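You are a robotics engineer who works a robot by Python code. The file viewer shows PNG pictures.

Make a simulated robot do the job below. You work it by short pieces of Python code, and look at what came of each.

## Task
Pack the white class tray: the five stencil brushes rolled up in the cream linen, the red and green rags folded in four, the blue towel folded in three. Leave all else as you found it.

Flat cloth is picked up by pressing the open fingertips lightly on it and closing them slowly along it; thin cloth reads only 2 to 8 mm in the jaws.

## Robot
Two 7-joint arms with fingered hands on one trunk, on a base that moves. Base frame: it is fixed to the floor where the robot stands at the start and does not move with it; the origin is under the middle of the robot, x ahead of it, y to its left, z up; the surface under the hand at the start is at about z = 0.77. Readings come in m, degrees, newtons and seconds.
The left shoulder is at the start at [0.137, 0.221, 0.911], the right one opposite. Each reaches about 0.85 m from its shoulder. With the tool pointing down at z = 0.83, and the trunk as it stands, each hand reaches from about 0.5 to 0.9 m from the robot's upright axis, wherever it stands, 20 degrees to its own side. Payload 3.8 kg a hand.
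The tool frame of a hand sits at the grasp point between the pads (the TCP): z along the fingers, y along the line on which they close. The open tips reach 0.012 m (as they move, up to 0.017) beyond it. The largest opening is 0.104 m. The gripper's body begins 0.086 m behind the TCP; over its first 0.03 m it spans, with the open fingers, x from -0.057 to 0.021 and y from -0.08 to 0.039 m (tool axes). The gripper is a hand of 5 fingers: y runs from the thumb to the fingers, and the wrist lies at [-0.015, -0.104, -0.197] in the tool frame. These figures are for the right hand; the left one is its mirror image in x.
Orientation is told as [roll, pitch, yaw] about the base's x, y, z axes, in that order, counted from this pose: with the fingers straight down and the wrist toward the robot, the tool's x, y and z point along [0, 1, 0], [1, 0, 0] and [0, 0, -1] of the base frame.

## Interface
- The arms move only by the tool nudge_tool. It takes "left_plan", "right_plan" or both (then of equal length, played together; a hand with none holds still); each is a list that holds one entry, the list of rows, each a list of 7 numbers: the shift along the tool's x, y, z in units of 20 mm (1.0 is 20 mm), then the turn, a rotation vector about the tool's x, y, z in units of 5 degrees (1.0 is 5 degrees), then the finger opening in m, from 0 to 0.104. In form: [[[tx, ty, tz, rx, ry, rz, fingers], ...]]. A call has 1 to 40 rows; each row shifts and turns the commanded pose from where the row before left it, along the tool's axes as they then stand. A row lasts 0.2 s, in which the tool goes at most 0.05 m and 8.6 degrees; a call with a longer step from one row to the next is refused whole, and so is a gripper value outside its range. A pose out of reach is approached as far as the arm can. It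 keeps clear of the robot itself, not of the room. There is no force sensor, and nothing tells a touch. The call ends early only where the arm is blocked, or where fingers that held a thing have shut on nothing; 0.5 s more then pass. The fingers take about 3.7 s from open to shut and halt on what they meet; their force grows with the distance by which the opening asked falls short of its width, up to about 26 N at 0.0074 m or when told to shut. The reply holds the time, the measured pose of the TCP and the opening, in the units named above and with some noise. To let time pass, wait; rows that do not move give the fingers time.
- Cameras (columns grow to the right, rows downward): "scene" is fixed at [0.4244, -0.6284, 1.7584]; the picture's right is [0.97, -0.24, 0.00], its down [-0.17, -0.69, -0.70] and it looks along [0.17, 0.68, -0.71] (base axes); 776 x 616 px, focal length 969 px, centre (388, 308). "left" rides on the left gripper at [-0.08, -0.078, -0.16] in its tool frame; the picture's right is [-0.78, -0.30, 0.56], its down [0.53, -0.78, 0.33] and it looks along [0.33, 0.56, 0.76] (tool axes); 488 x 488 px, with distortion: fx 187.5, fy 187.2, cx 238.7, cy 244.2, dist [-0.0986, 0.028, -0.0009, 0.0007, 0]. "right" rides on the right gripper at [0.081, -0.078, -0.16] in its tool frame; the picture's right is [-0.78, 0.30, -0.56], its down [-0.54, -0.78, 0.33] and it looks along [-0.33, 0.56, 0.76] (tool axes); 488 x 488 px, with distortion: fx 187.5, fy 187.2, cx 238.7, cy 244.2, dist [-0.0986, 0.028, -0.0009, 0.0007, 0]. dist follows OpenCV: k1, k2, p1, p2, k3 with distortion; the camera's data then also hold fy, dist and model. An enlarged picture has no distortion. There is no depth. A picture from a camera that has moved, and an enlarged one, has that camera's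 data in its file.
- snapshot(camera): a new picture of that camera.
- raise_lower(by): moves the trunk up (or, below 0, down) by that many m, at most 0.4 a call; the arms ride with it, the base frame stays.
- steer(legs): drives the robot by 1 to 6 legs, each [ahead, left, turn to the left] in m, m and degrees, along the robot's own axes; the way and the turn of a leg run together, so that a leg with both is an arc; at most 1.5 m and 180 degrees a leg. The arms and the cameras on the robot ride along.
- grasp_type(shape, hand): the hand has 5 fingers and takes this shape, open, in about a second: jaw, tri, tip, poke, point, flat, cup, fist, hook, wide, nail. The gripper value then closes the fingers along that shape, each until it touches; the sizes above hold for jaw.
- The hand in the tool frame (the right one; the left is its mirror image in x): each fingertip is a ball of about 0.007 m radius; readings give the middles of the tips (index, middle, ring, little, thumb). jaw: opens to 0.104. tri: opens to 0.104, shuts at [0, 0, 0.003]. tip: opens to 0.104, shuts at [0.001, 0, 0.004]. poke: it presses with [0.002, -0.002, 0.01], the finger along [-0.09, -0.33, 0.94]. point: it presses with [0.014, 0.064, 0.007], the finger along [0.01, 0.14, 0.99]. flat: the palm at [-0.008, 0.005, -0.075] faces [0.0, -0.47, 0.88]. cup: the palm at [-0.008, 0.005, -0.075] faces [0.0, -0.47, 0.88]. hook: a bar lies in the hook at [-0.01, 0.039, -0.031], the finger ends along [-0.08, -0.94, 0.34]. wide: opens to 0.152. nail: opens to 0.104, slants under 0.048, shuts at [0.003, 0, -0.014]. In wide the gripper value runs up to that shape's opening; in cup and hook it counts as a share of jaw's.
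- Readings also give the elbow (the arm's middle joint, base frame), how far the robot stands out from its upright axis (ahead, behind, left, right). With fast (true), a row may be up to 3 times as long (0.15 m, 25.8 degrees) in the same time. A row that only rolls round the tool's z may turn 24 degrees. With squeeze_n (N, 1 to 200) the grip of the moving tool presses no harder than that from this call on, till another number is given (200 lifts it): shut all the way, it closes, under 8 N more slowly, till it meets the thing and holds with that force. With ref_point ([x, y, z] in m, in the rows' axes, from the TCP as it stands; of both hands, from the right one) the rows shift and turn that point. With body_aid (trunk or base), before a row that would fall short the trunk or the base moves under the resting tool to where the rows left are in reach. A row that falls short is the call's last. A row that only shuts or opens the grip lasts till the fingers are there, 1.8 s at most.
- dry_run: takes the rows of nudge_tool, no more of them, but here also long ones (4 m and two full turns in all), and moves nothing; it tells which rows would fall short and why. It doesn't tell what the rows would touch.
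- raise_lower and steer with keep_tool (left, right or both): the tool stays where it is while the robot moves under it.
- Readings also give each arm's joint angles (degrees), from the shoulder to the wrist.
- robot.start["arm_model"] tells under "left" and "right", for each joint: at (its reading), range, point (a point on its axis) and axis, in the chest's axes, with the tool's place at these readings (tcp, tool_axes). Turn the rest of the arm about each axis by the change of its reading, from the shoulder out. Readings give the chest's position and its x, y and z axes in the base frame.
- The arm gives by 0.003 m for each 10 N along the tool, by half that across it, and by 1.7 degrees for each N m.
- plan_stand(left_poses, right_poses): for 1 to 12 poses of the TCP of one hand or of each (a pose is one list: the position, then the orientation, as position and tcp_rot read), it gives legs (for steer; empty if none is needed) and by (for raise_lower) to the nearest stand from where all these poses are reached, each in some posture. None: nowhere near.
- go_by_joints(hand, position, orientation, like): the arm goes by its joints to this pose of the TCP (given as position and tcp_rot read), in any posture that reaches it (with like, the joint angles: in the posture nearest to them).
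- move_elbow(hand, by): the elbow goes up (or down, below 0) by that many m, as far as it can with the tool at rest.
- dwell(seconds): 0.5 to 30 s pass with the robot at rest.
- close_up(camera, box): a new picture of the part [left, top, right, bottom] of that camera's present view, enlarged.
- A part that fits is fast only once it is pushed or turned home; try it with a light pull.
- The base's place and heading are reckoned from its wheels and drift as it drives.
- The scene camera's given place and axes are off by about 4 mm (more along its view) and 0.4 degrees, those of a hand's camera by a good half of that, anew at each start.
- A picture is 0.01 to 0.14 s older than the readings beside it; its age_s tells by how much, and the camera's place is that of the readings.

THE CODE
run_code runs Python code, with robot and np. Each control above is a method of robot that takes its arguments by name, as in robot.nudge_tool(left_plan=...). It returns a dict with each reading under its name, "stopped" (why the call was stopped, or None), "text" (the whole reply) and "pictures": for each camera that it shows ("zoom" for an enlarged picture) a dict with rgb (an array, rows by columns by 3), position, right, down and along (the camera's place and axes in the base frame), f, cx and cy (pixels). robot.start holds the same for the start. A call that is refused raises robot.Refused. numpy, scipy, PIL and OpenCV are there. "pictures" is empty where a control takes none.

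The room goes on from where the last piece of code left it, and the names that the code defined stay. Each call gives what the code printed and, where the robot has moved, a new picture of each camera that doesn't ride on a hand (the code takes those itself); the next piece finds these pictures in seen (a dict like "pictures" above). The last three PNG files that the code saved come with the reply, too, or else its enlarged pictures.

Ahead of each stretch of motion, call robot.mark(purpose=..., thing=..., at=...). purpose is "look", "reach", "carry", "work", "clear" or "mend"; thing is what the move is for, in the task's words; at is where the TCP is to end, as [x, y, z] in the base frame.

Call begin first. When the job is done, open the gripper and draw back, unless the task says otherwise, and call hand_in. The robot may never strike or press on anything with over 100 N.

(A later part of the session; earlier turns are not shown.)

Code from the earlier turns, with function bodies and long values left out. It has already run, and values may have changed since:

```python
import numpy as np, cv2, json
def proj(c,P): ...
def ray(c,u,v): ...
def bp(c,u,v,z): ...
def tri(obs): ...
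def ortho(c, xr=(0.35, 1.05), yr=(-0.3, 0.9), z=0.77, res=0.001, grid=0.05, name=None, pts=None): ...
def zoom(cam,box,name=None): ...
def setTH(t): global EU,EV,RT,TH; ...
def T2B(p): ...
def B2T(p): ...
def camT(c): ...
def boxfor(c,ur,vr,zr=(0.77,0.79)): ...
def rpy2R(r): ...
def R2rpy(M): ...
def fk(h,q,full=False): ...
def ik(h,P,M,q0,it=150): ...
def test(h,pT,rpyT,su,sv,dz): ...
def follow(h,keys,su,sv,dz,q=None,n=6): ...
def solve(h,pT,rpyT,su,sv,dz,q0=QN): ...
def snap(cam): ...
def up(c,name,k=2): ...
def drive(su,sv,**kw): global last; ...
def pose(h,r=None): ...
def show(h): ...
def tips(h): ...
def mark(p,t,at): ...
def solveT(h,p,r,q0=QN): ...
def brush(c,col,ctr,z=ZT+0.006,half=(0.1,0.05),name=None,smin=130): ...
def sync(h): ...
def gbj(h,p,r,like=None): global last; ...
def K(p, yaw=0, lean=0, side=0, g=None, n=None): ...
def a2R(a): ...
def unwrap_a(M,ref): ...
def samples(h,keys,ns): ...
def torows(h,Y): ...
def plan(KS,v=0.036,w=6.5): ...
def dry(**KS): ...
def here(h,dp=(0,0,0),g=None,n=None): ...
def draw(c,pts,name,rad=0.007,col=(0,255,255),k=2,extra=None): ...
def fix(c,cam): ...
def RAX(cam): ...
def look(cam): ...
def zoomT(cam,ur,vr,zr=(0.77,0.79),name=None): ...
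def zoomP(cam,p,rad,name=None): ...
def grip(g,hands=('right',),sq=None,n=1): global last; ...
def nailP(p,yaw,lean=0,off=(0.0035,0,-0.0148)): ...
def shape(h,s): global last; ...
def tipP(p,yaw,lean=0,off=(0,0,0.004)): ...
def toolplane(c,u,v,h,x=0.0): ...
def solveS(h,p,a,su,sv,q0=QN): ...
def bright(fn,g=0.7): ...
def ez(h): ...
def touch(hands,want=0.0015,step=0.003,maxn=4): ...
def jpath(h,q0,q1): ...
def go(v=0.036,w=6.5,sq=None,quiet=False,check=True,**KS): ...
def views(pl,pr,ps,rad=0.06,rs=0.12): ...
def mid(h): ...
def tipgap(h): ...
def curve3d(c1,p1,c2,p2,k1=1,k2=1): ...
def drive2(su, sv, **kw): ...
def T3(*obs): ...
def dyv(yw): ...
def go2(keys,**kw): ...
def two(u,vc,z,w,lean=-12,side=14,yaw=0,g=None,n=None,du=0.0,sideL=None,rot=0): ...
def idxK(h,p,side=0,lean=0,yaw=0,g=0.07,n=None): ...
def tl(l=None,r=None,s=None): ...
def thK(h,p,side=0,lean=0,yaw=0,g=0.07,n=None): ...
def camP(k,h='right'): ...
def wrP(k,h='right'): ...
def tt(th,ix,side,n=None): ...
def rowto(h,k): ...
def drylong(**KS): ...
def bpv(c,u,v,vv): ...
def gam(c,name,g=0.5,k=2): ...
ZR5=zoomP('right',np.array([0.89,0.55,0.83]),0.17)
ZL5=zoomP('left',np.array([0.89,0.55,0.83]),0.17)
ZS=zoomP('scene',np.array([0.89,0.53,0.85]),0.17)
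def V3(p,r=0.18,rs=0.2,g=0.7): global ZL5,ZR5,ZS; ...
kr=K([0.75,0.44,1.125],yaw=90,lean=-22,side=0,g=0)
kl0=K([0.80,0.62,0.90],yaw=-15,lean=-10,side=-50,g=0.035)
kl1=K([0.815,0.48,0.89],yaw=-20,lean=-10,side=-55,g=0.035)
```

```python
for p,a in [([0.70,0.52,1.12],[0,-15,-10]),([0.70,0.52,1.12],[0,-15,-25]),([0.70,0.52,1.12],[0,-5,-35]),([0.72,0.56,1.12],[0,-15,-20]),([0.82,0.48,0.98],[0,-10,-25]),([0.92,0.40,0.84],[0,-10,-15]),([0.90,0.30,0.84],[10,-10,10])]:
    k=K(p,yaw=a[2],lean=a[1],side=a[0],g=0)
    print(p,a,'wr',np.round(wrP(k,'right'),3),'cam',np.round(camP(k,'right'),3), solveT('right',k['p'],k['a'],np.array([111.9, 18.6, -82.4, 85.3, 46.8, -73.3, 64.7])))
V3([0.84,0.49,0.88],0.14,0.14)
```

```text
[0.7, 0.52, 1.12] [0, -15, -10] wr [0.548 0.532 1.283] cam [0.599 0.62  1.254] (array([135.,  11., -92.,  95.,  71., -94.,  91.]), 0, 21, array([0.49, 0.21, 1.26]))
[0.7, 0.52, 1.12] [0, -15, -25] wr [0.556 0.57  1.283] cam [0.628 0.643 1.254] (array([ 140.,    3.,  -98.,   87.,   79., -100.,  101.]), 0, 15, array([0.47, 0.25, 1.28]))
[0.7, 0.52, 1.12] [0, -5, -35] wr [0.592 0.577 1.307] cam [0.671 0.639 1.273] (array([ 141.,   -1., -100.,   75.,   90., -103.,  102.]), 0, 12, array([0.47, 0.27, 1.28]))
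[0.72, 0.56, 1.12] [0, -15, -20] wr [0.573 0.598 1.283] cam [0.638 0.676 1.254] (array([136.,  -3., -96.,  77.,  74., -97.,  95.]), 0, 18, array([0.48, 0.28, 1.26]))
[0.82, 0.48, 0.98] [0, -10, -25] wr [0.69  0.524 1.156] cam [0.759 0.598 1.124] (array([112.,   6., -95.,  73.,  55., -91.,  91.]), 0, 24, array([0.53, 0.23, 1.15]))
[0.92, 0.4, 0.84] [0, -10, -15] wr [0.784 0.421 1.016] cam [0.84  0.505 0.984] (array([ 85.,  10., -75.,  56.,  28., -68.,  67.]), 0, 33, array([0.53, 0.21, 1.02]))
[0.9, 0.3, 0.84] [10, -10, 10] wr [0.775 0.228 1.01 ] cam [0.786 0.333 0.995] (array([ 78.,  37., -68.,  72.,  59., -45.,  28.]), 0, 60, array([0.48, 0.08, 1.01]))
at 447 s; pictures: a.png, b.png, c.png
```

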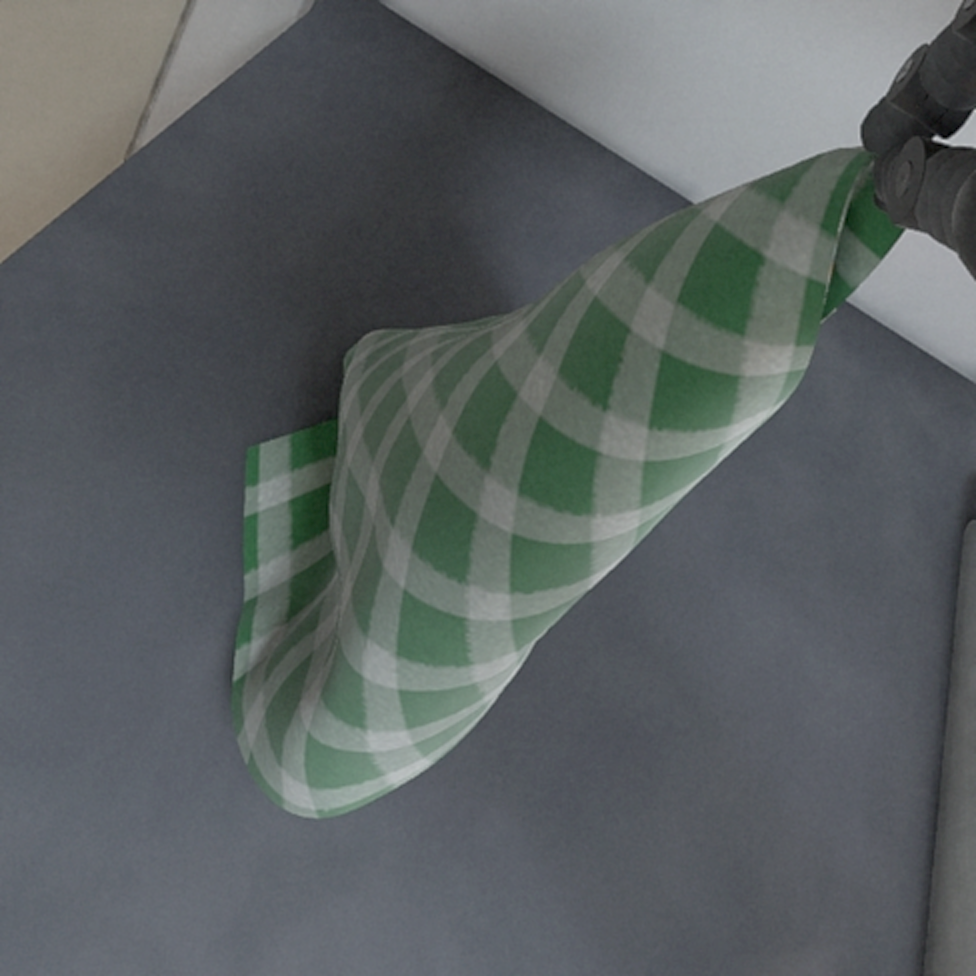

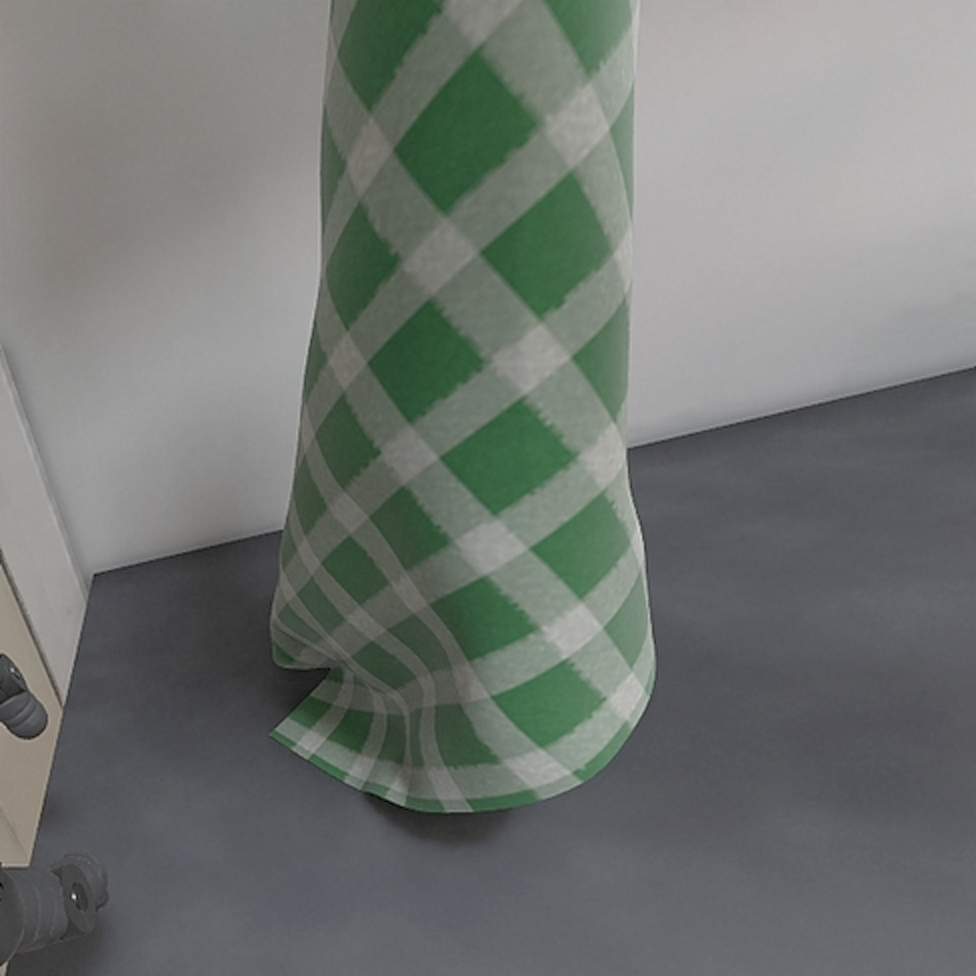

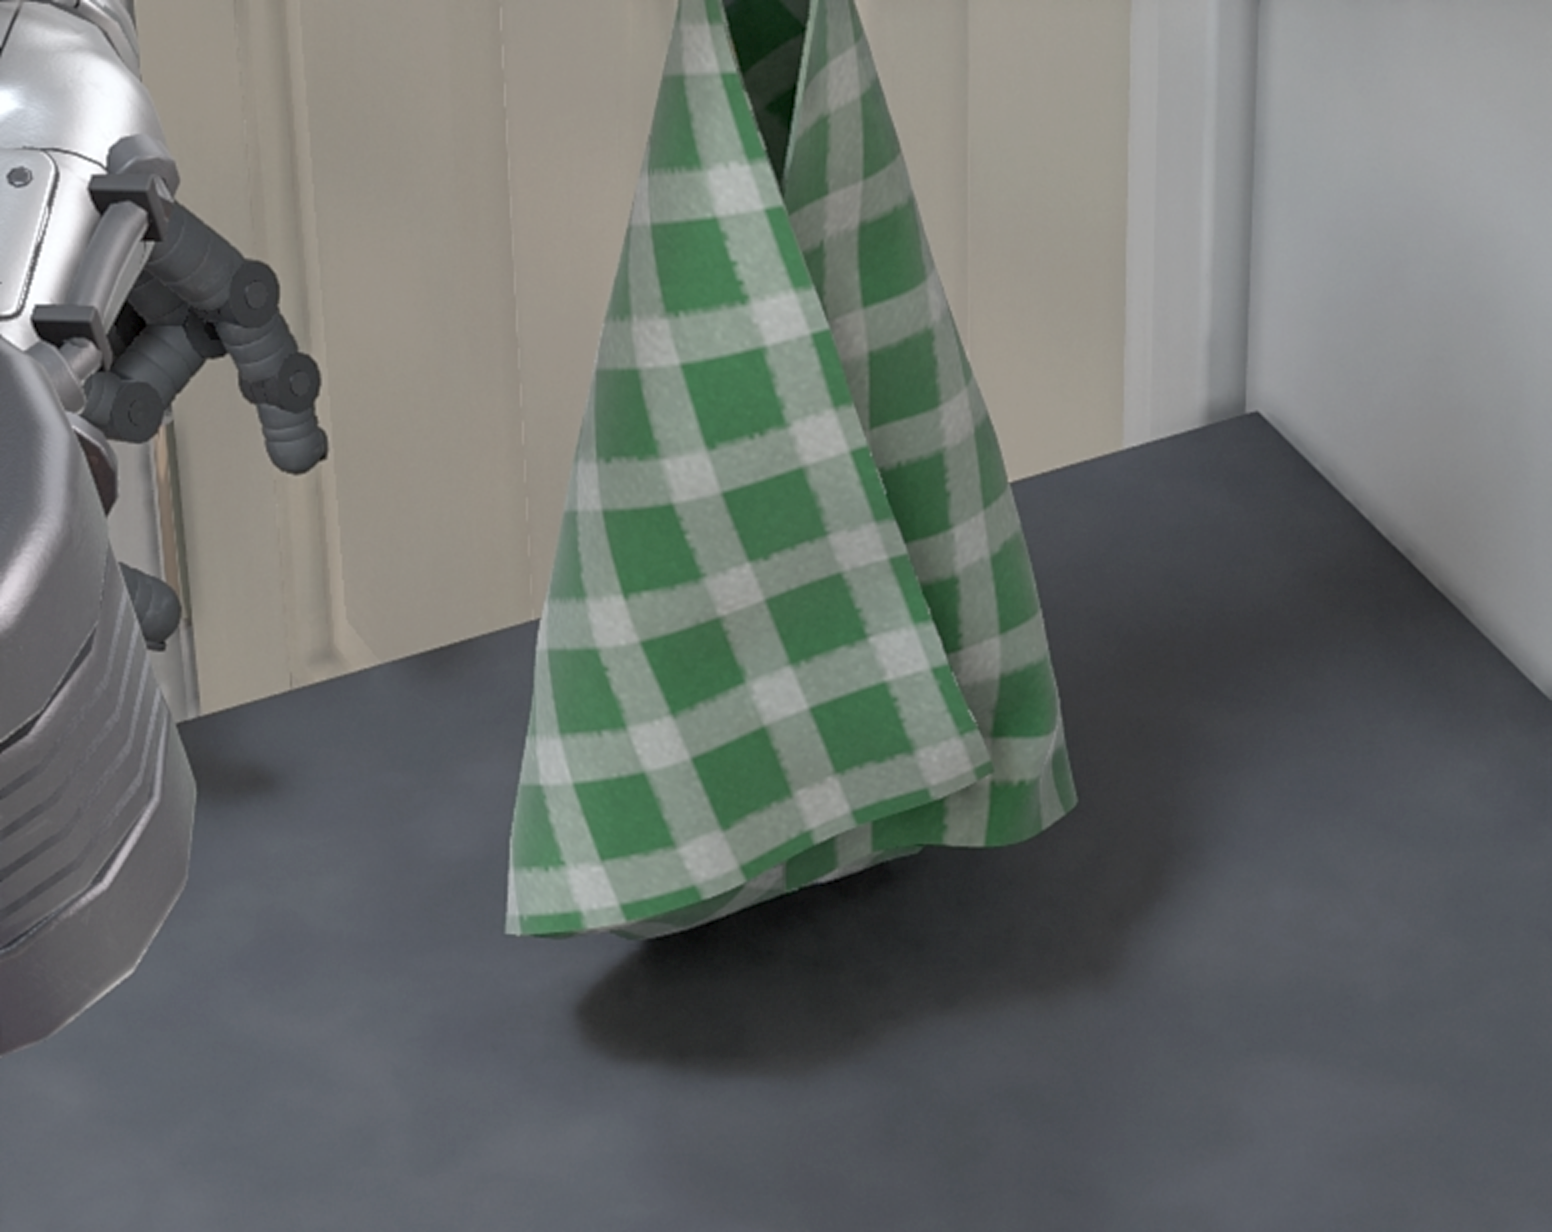

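```python
mark('carry','green rag',[0.70,0.53,1.13])
go(right=[K([0.825,0.495,1.125],yaw=0,lean=-19,side=0,g=0,n=3),K([0.705,0.53,1.13],yaw=-30,lean=-10,side=0,g=0,n=8)],
   left=[K([0.74,0.68,0.87],yaw=5,lean=-21,side=-17,g=0.04,n=3),K([0.69,0.74,0.89],yaw=-28,lean=-14,side=-8,g=0.04,n=8)],sq=12)
V3([0.71,0.53,0.90],0.16,0.2)
```

```text
right [0.7052 0.5309 1.1302] [  0.   -9.9 -30. ] gap 0.0 q [131.3, -1.4, -87.2, 75.8, 71.5, -110.5, 97.4] elbow [0.5  0.27 1.24] t 449.4
   err mm [0.2 0.9 0.2] rows 11
left [0.69   0.7405 0.89  ] [ -8. -14. -28.] gap 0.0394 q [12.4, 57.9, 8.2, 117.1, 78.0, -61.6, -7.0] elbow [0.28 0.93 0.95] t 449.4
   err mm [ 0.   0.5 -0. ] rows 11
at 453 s; pictures: scene, a.png, b.png, c.png
```

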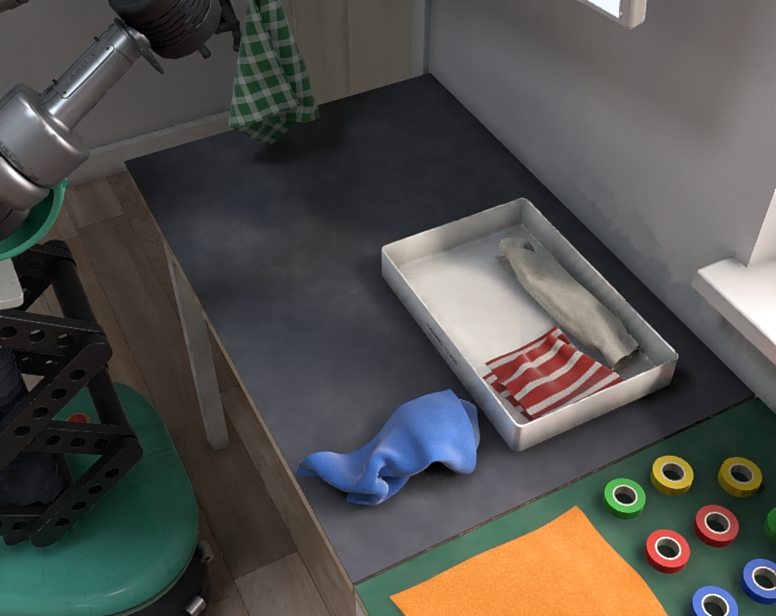

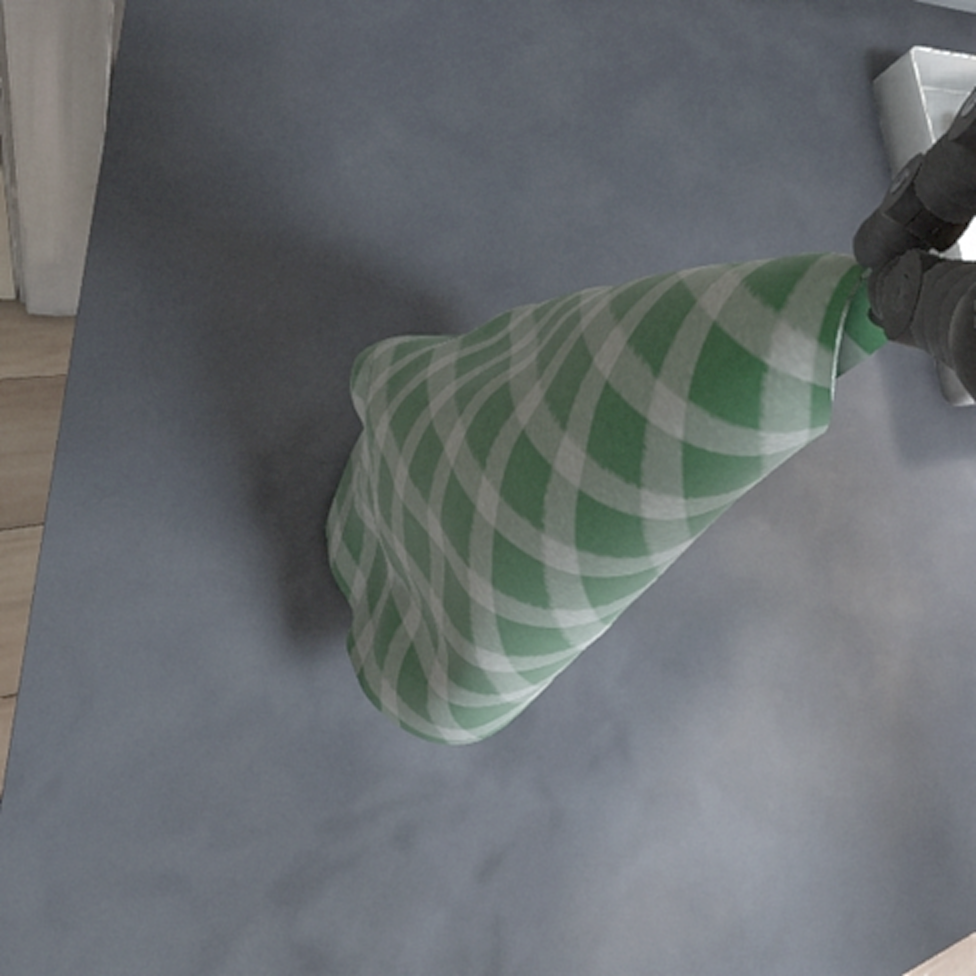

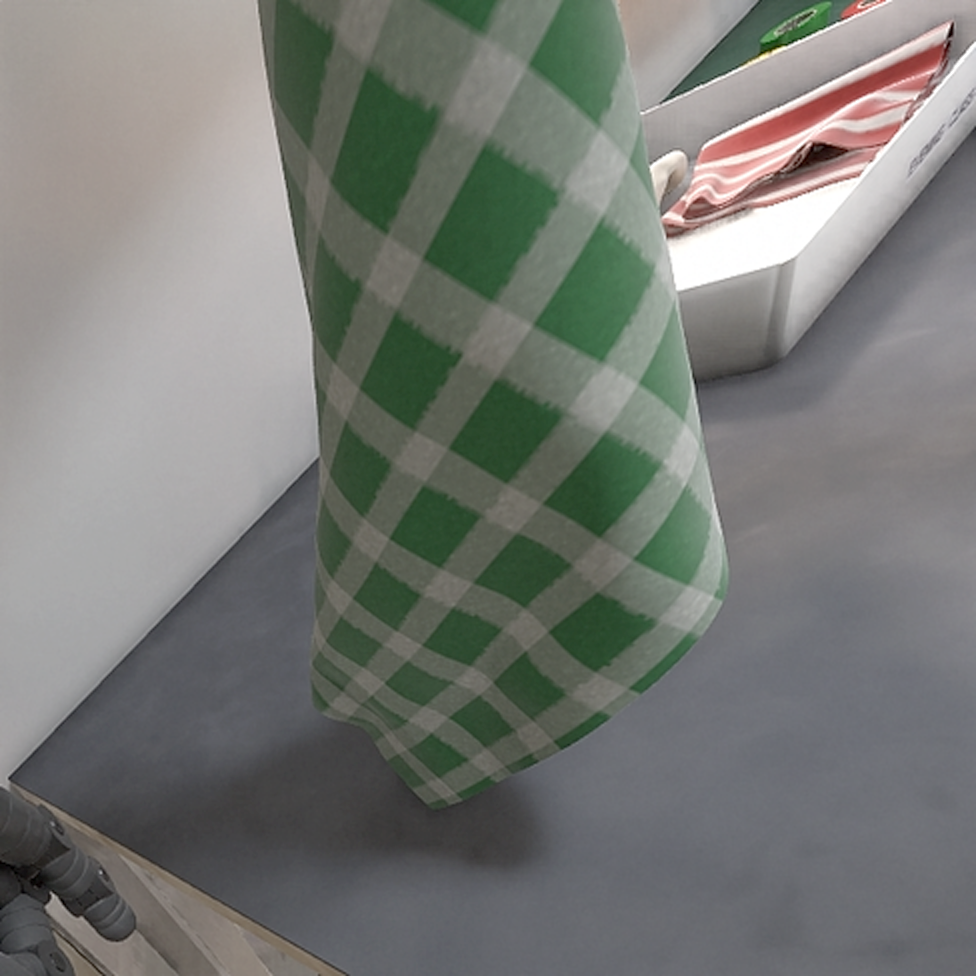

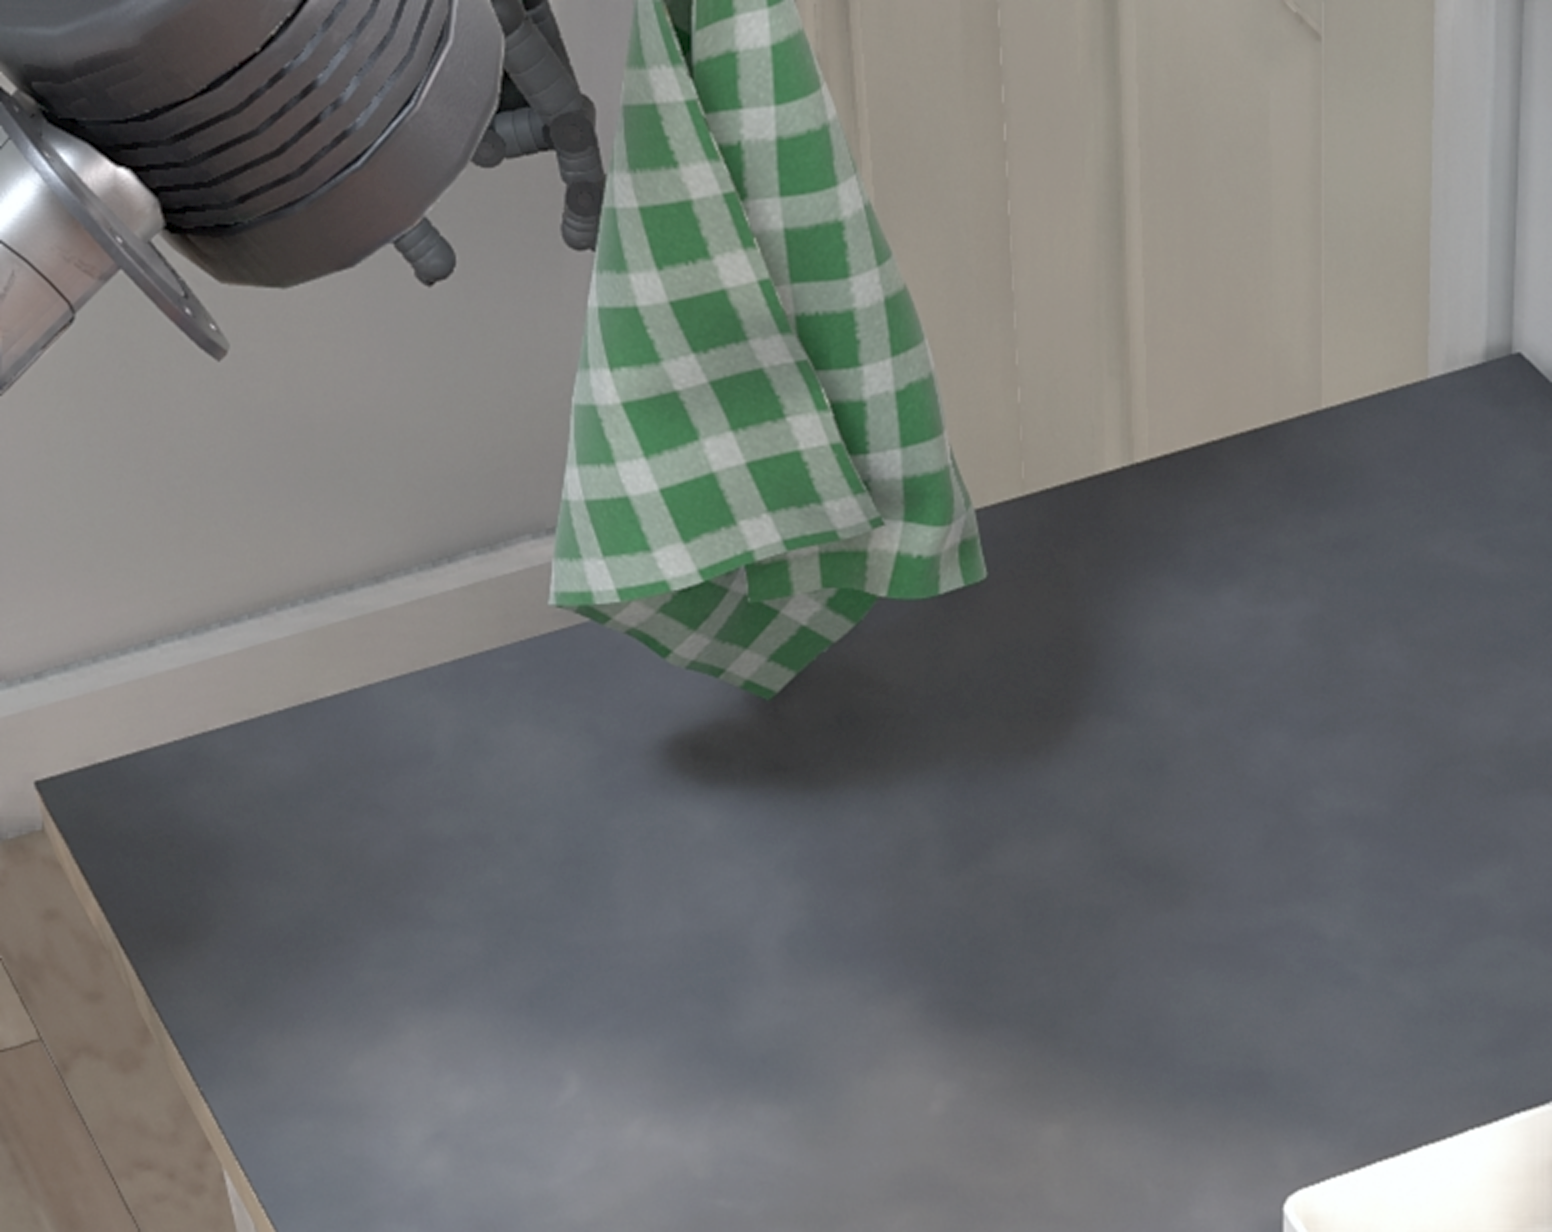

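```python
mark('carry','green rag',[0.87,0.545,0.905])
ks=[K([0.665,0.43,1.135],yaw=-28,lean=-12,side=0,g=0,n=6),K([0.668,0.432,1.132],yaw=-28,lean=-12,side=0,g=0,n=2),K([0.875,0.545,0.915],yaw=-12,lean=-18,side=0,g=0,n=11)]
go(right=ks,sq=12)
V3([0.76,0.48,0.82],0.2,0.22)
```

```text
right [0.8751 0.5459 0.9152] [ -0.1 -17.7 -12.2] gap 0.0 q [105.0, -5.5, -100.8, 56.8, 43.8, -72.3, 86.3] elbow [0.53 0.29 1.11] t 457.9
   err mm [0.1 0.9 0.2] rows 19
at 458 s; pictures: scene, a.png, b.png, c.png
```

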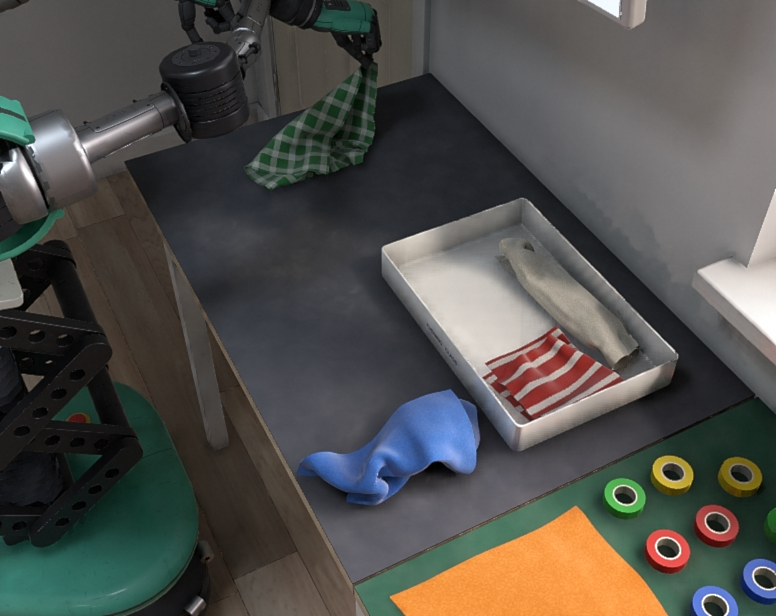

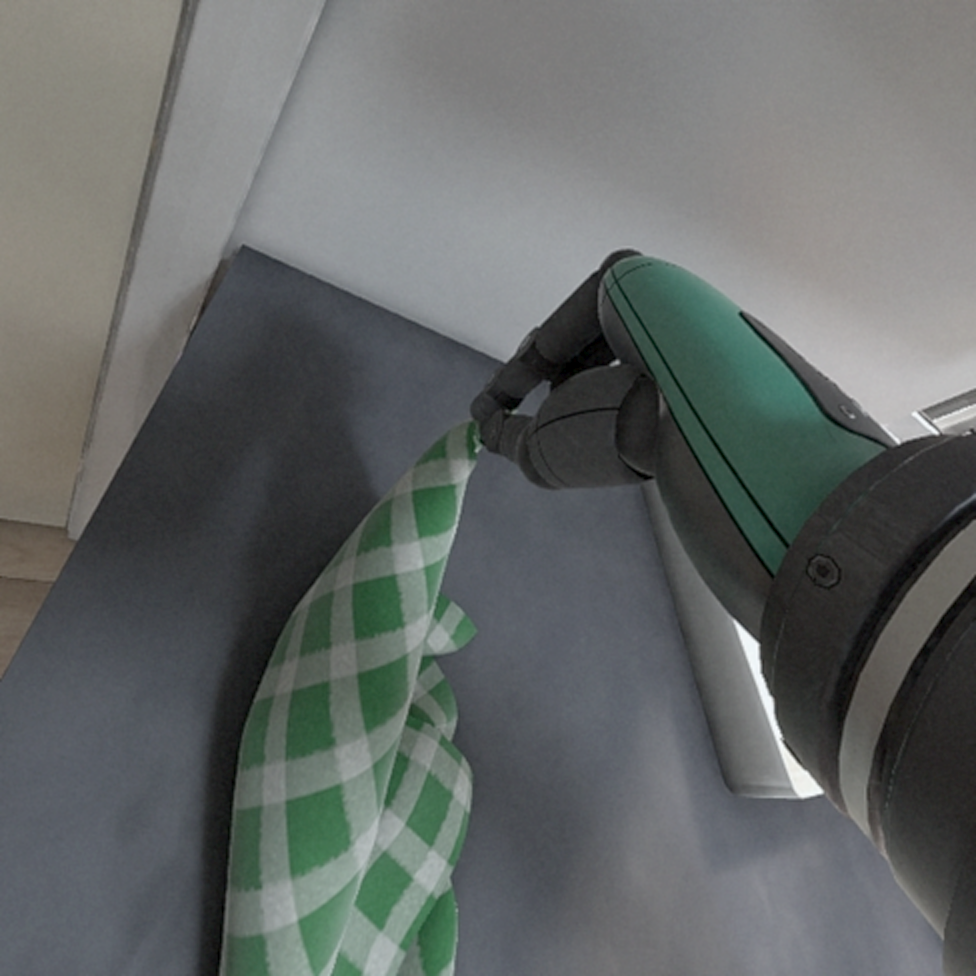

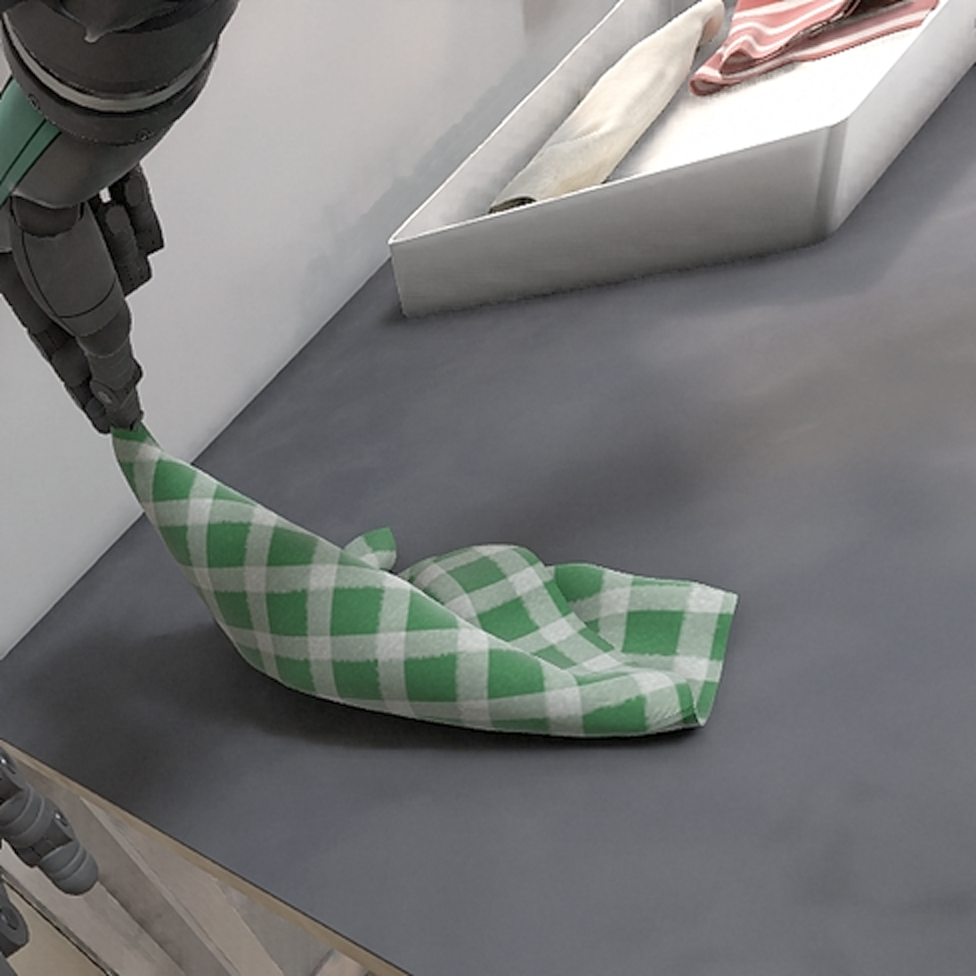

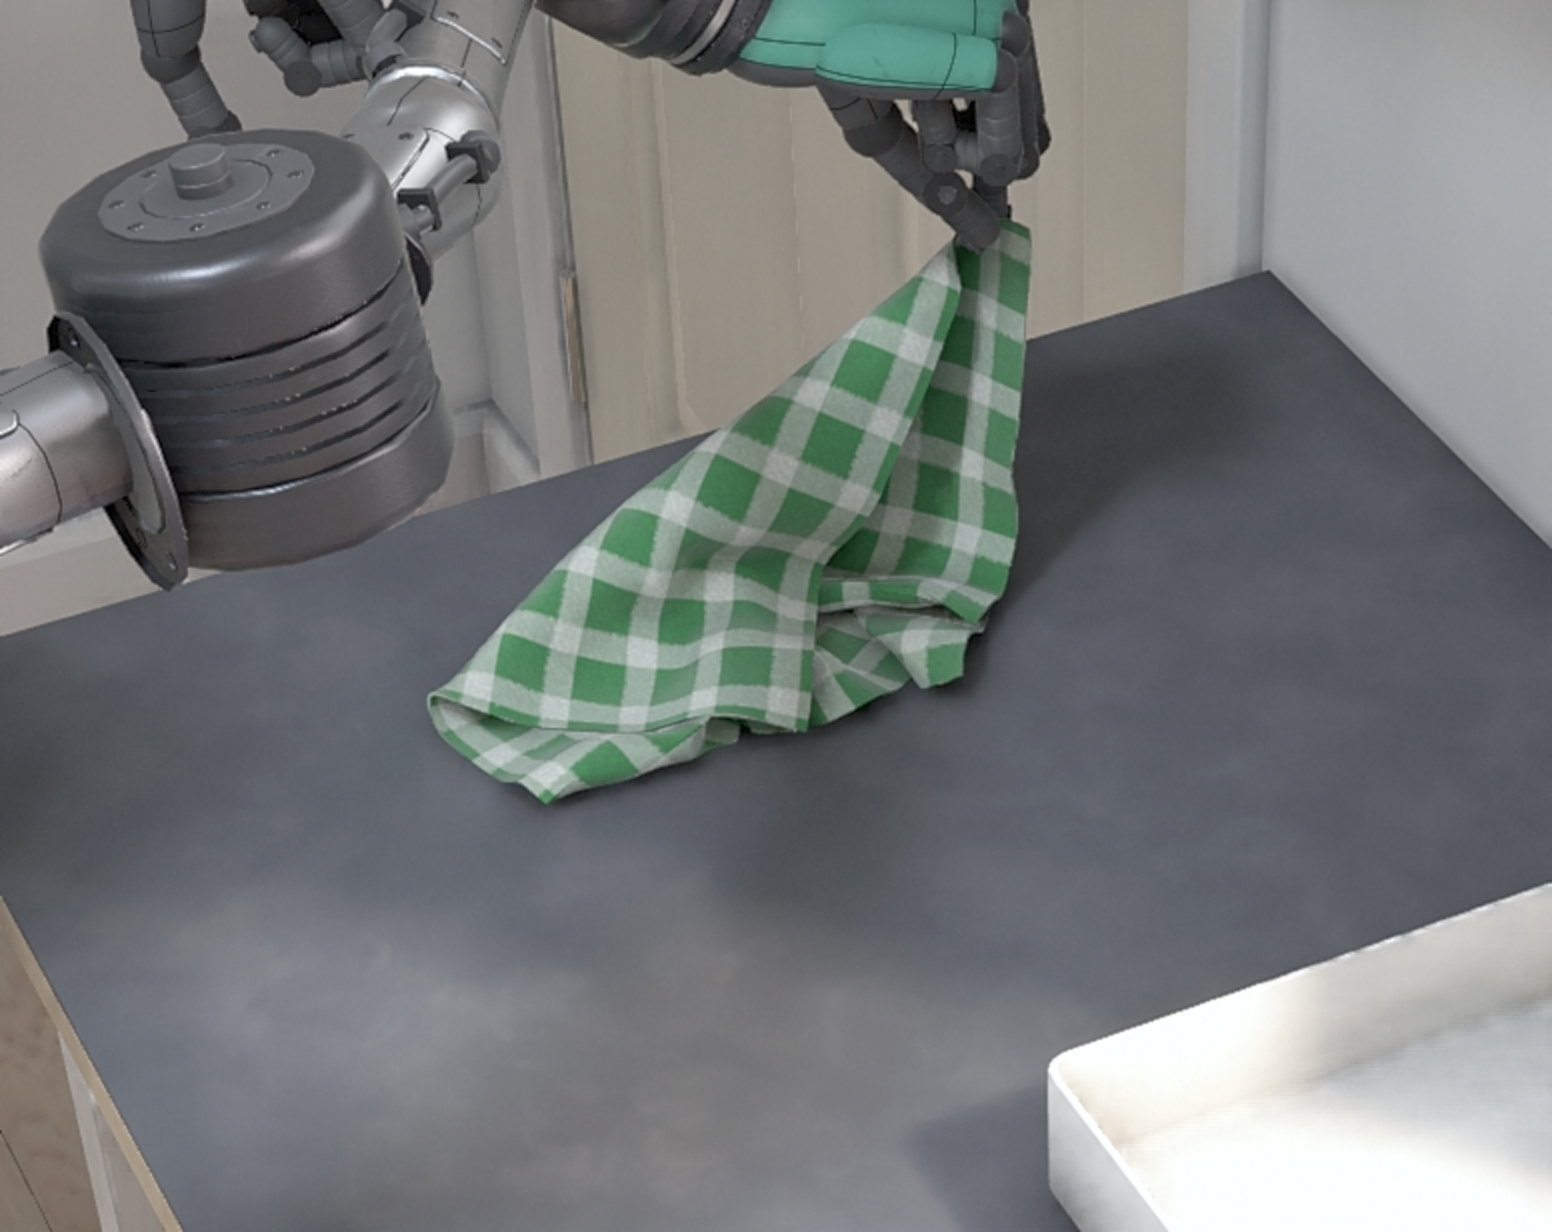

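```python
mark('carry','green rag',[0.91,0.36,0.90])
ks=[K([0.915,0.515,0.91],yaw=0,lean=-20,side=0,g=0,n=2),K([0.935,0.45,0.905],yaw=12,lean=-22,side=4,g=0,n=3),K([0.92,0.365,0.90],yaw=25,lean=-22,side=8,g=0,n=4)]
kl=[K([0.685,0.72,0.89],yaw=-27,lean=-15,side=-8,g=0.04,n=2),K([0.675,0.675,0.885],yaw=-22,lean=-18,side=-8,g=0.04,n=3),K([0.665,0.60,0.875],yaw=-15,lean=-22,side=-8,g=0.04,n=4)]
go(right=ks,left=kl,sq=12)
V3([0.76,0.44,0.81],0.13,0.2)
```

```text
right [0.9205 0.3656 0.9008] [  7.8 -22.   25. ] gap 0.0 q [99.9, 34.6, -97.4, 69.6, 86.2, -22.5, 14.8] elbow [0.5  0.09 1.09] t 460.5
   err mm [0.5 0.6 0.8] rows 9
left [0.6647 0.6004 0.8754] [ -8.2 -21.9 -14.9] gap 0.0394 q [12.1, 42.1, -11.2, 138.1, 28.9, -61.9, 29.0] elbow [0.28 0.87 0.88] t 460.5
   err mm [-0.3  0.4  0.4] rows 9
at 461 s; pictures: scene, a.png, b.png, c.png
```

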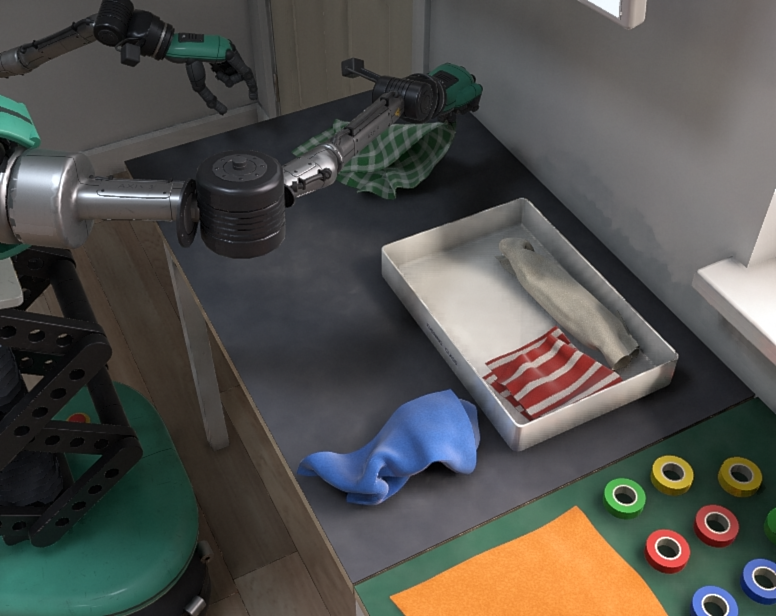

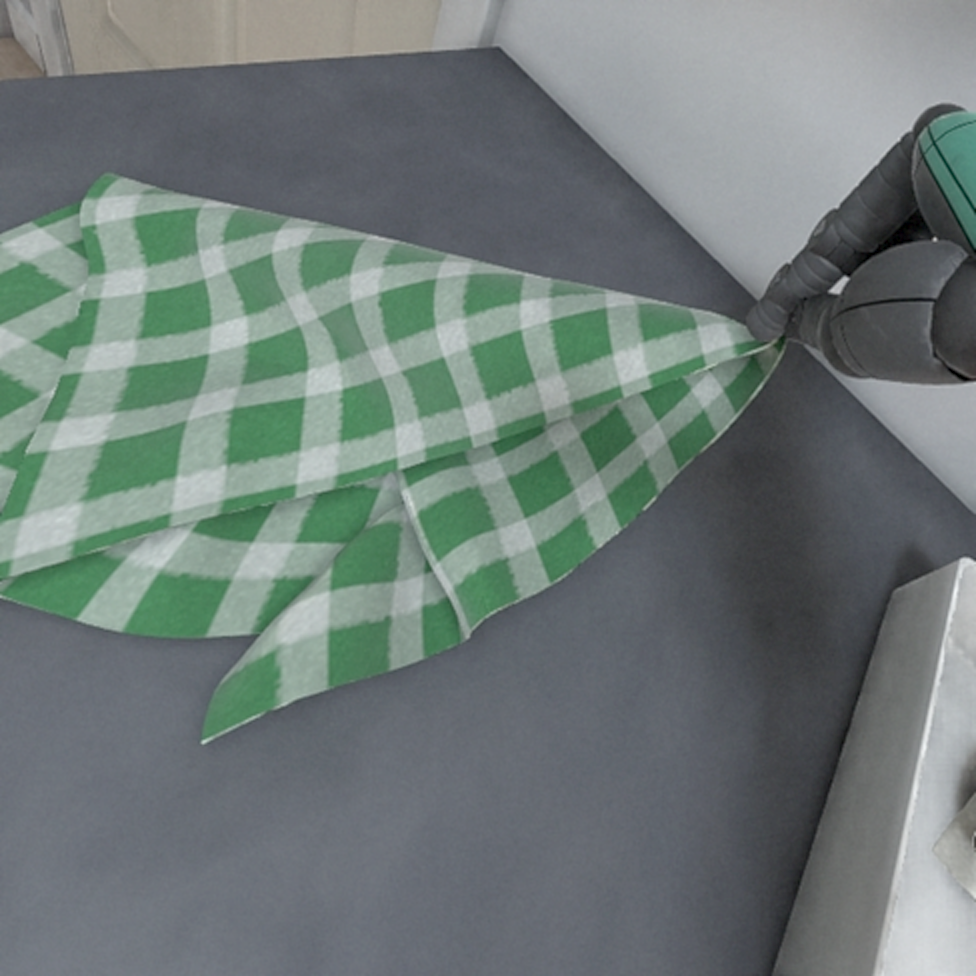

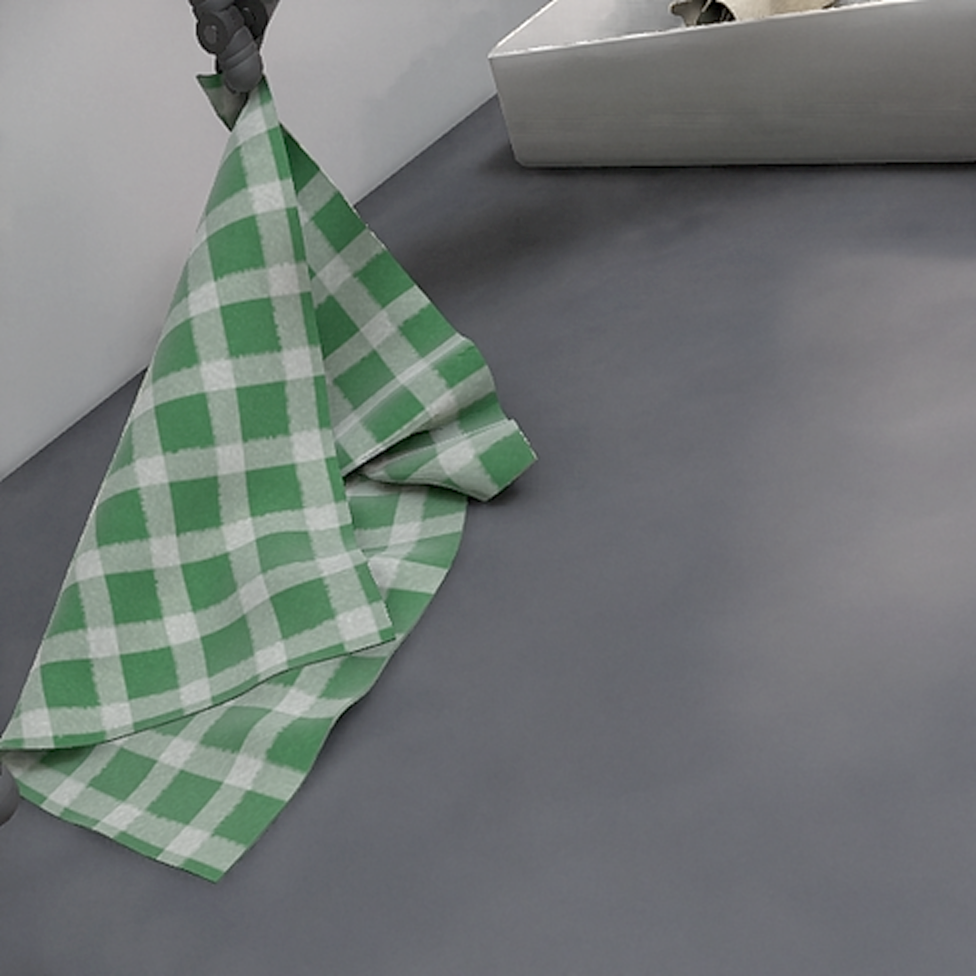

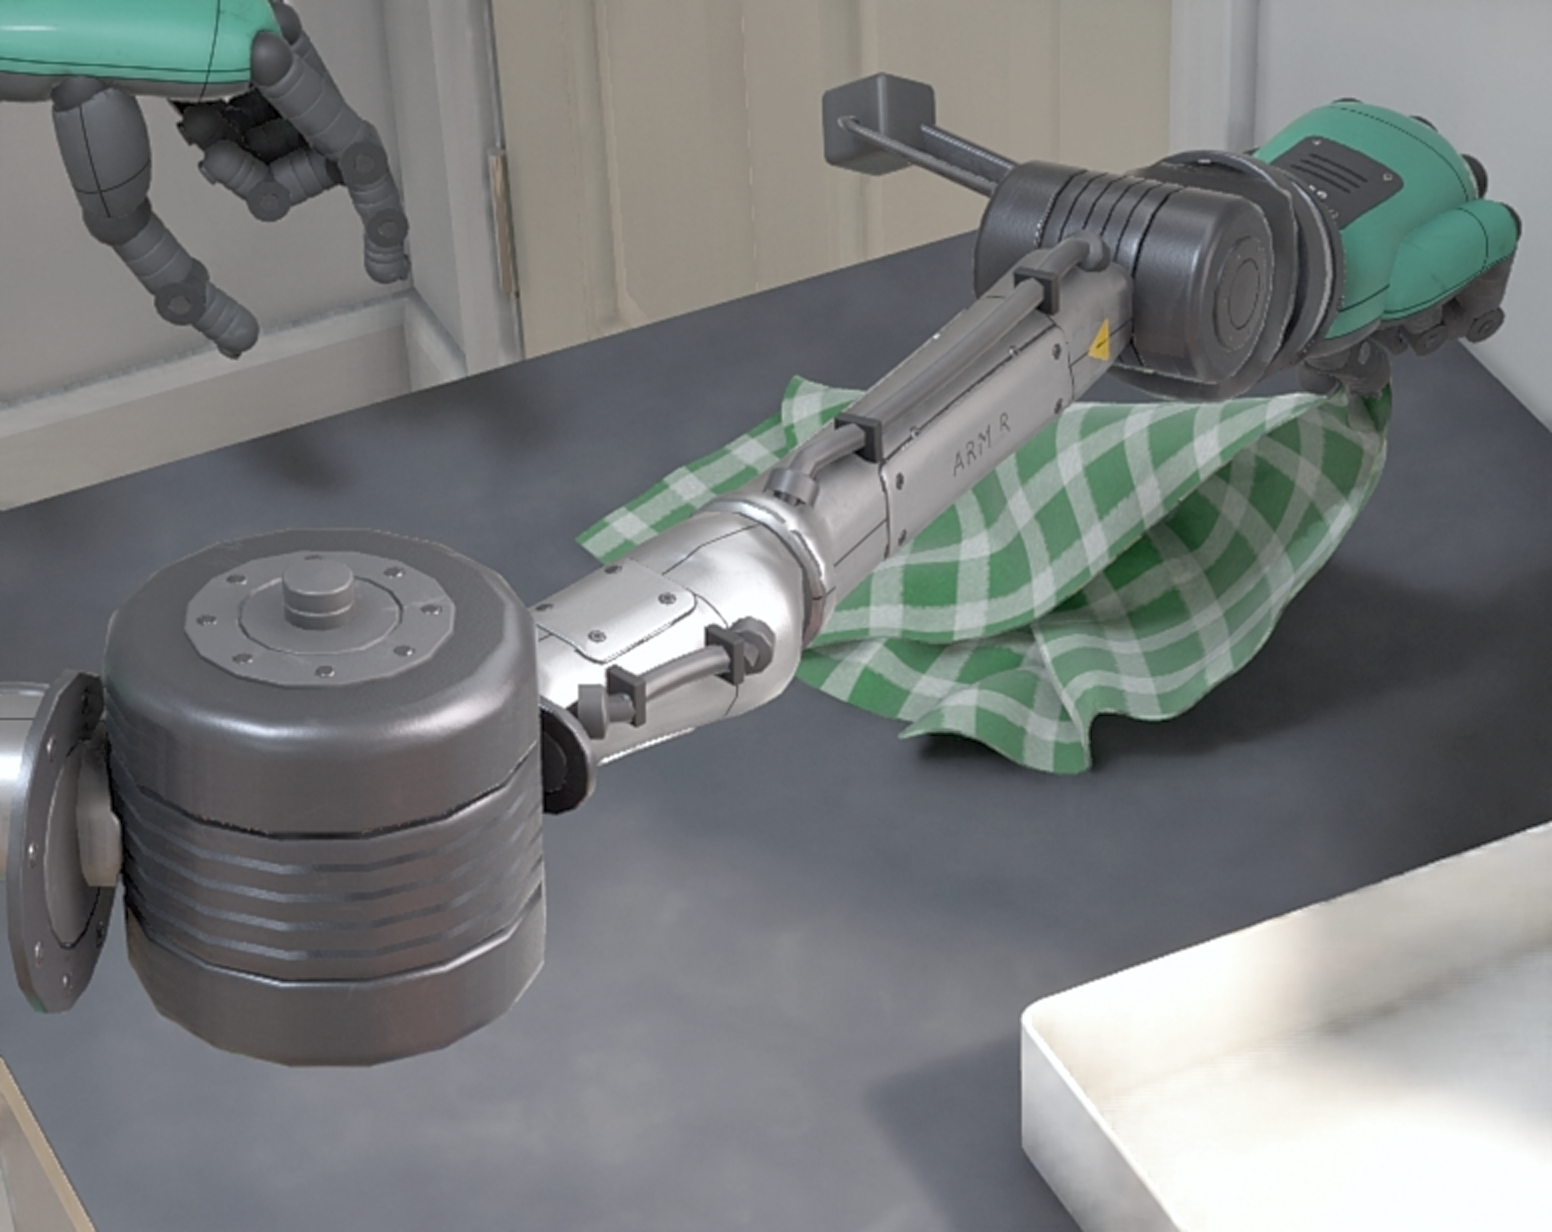

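```python
pB=bp(ZL5,395/2,638/2,0.78); print(pB)
V3(pB+np.array([0.02,0.02,0]),0.06,0.1)
```

```text
[0.7655457  0.47200871 0.78      ]
at 461 s; pictures: a.png, b.png, c.png
```

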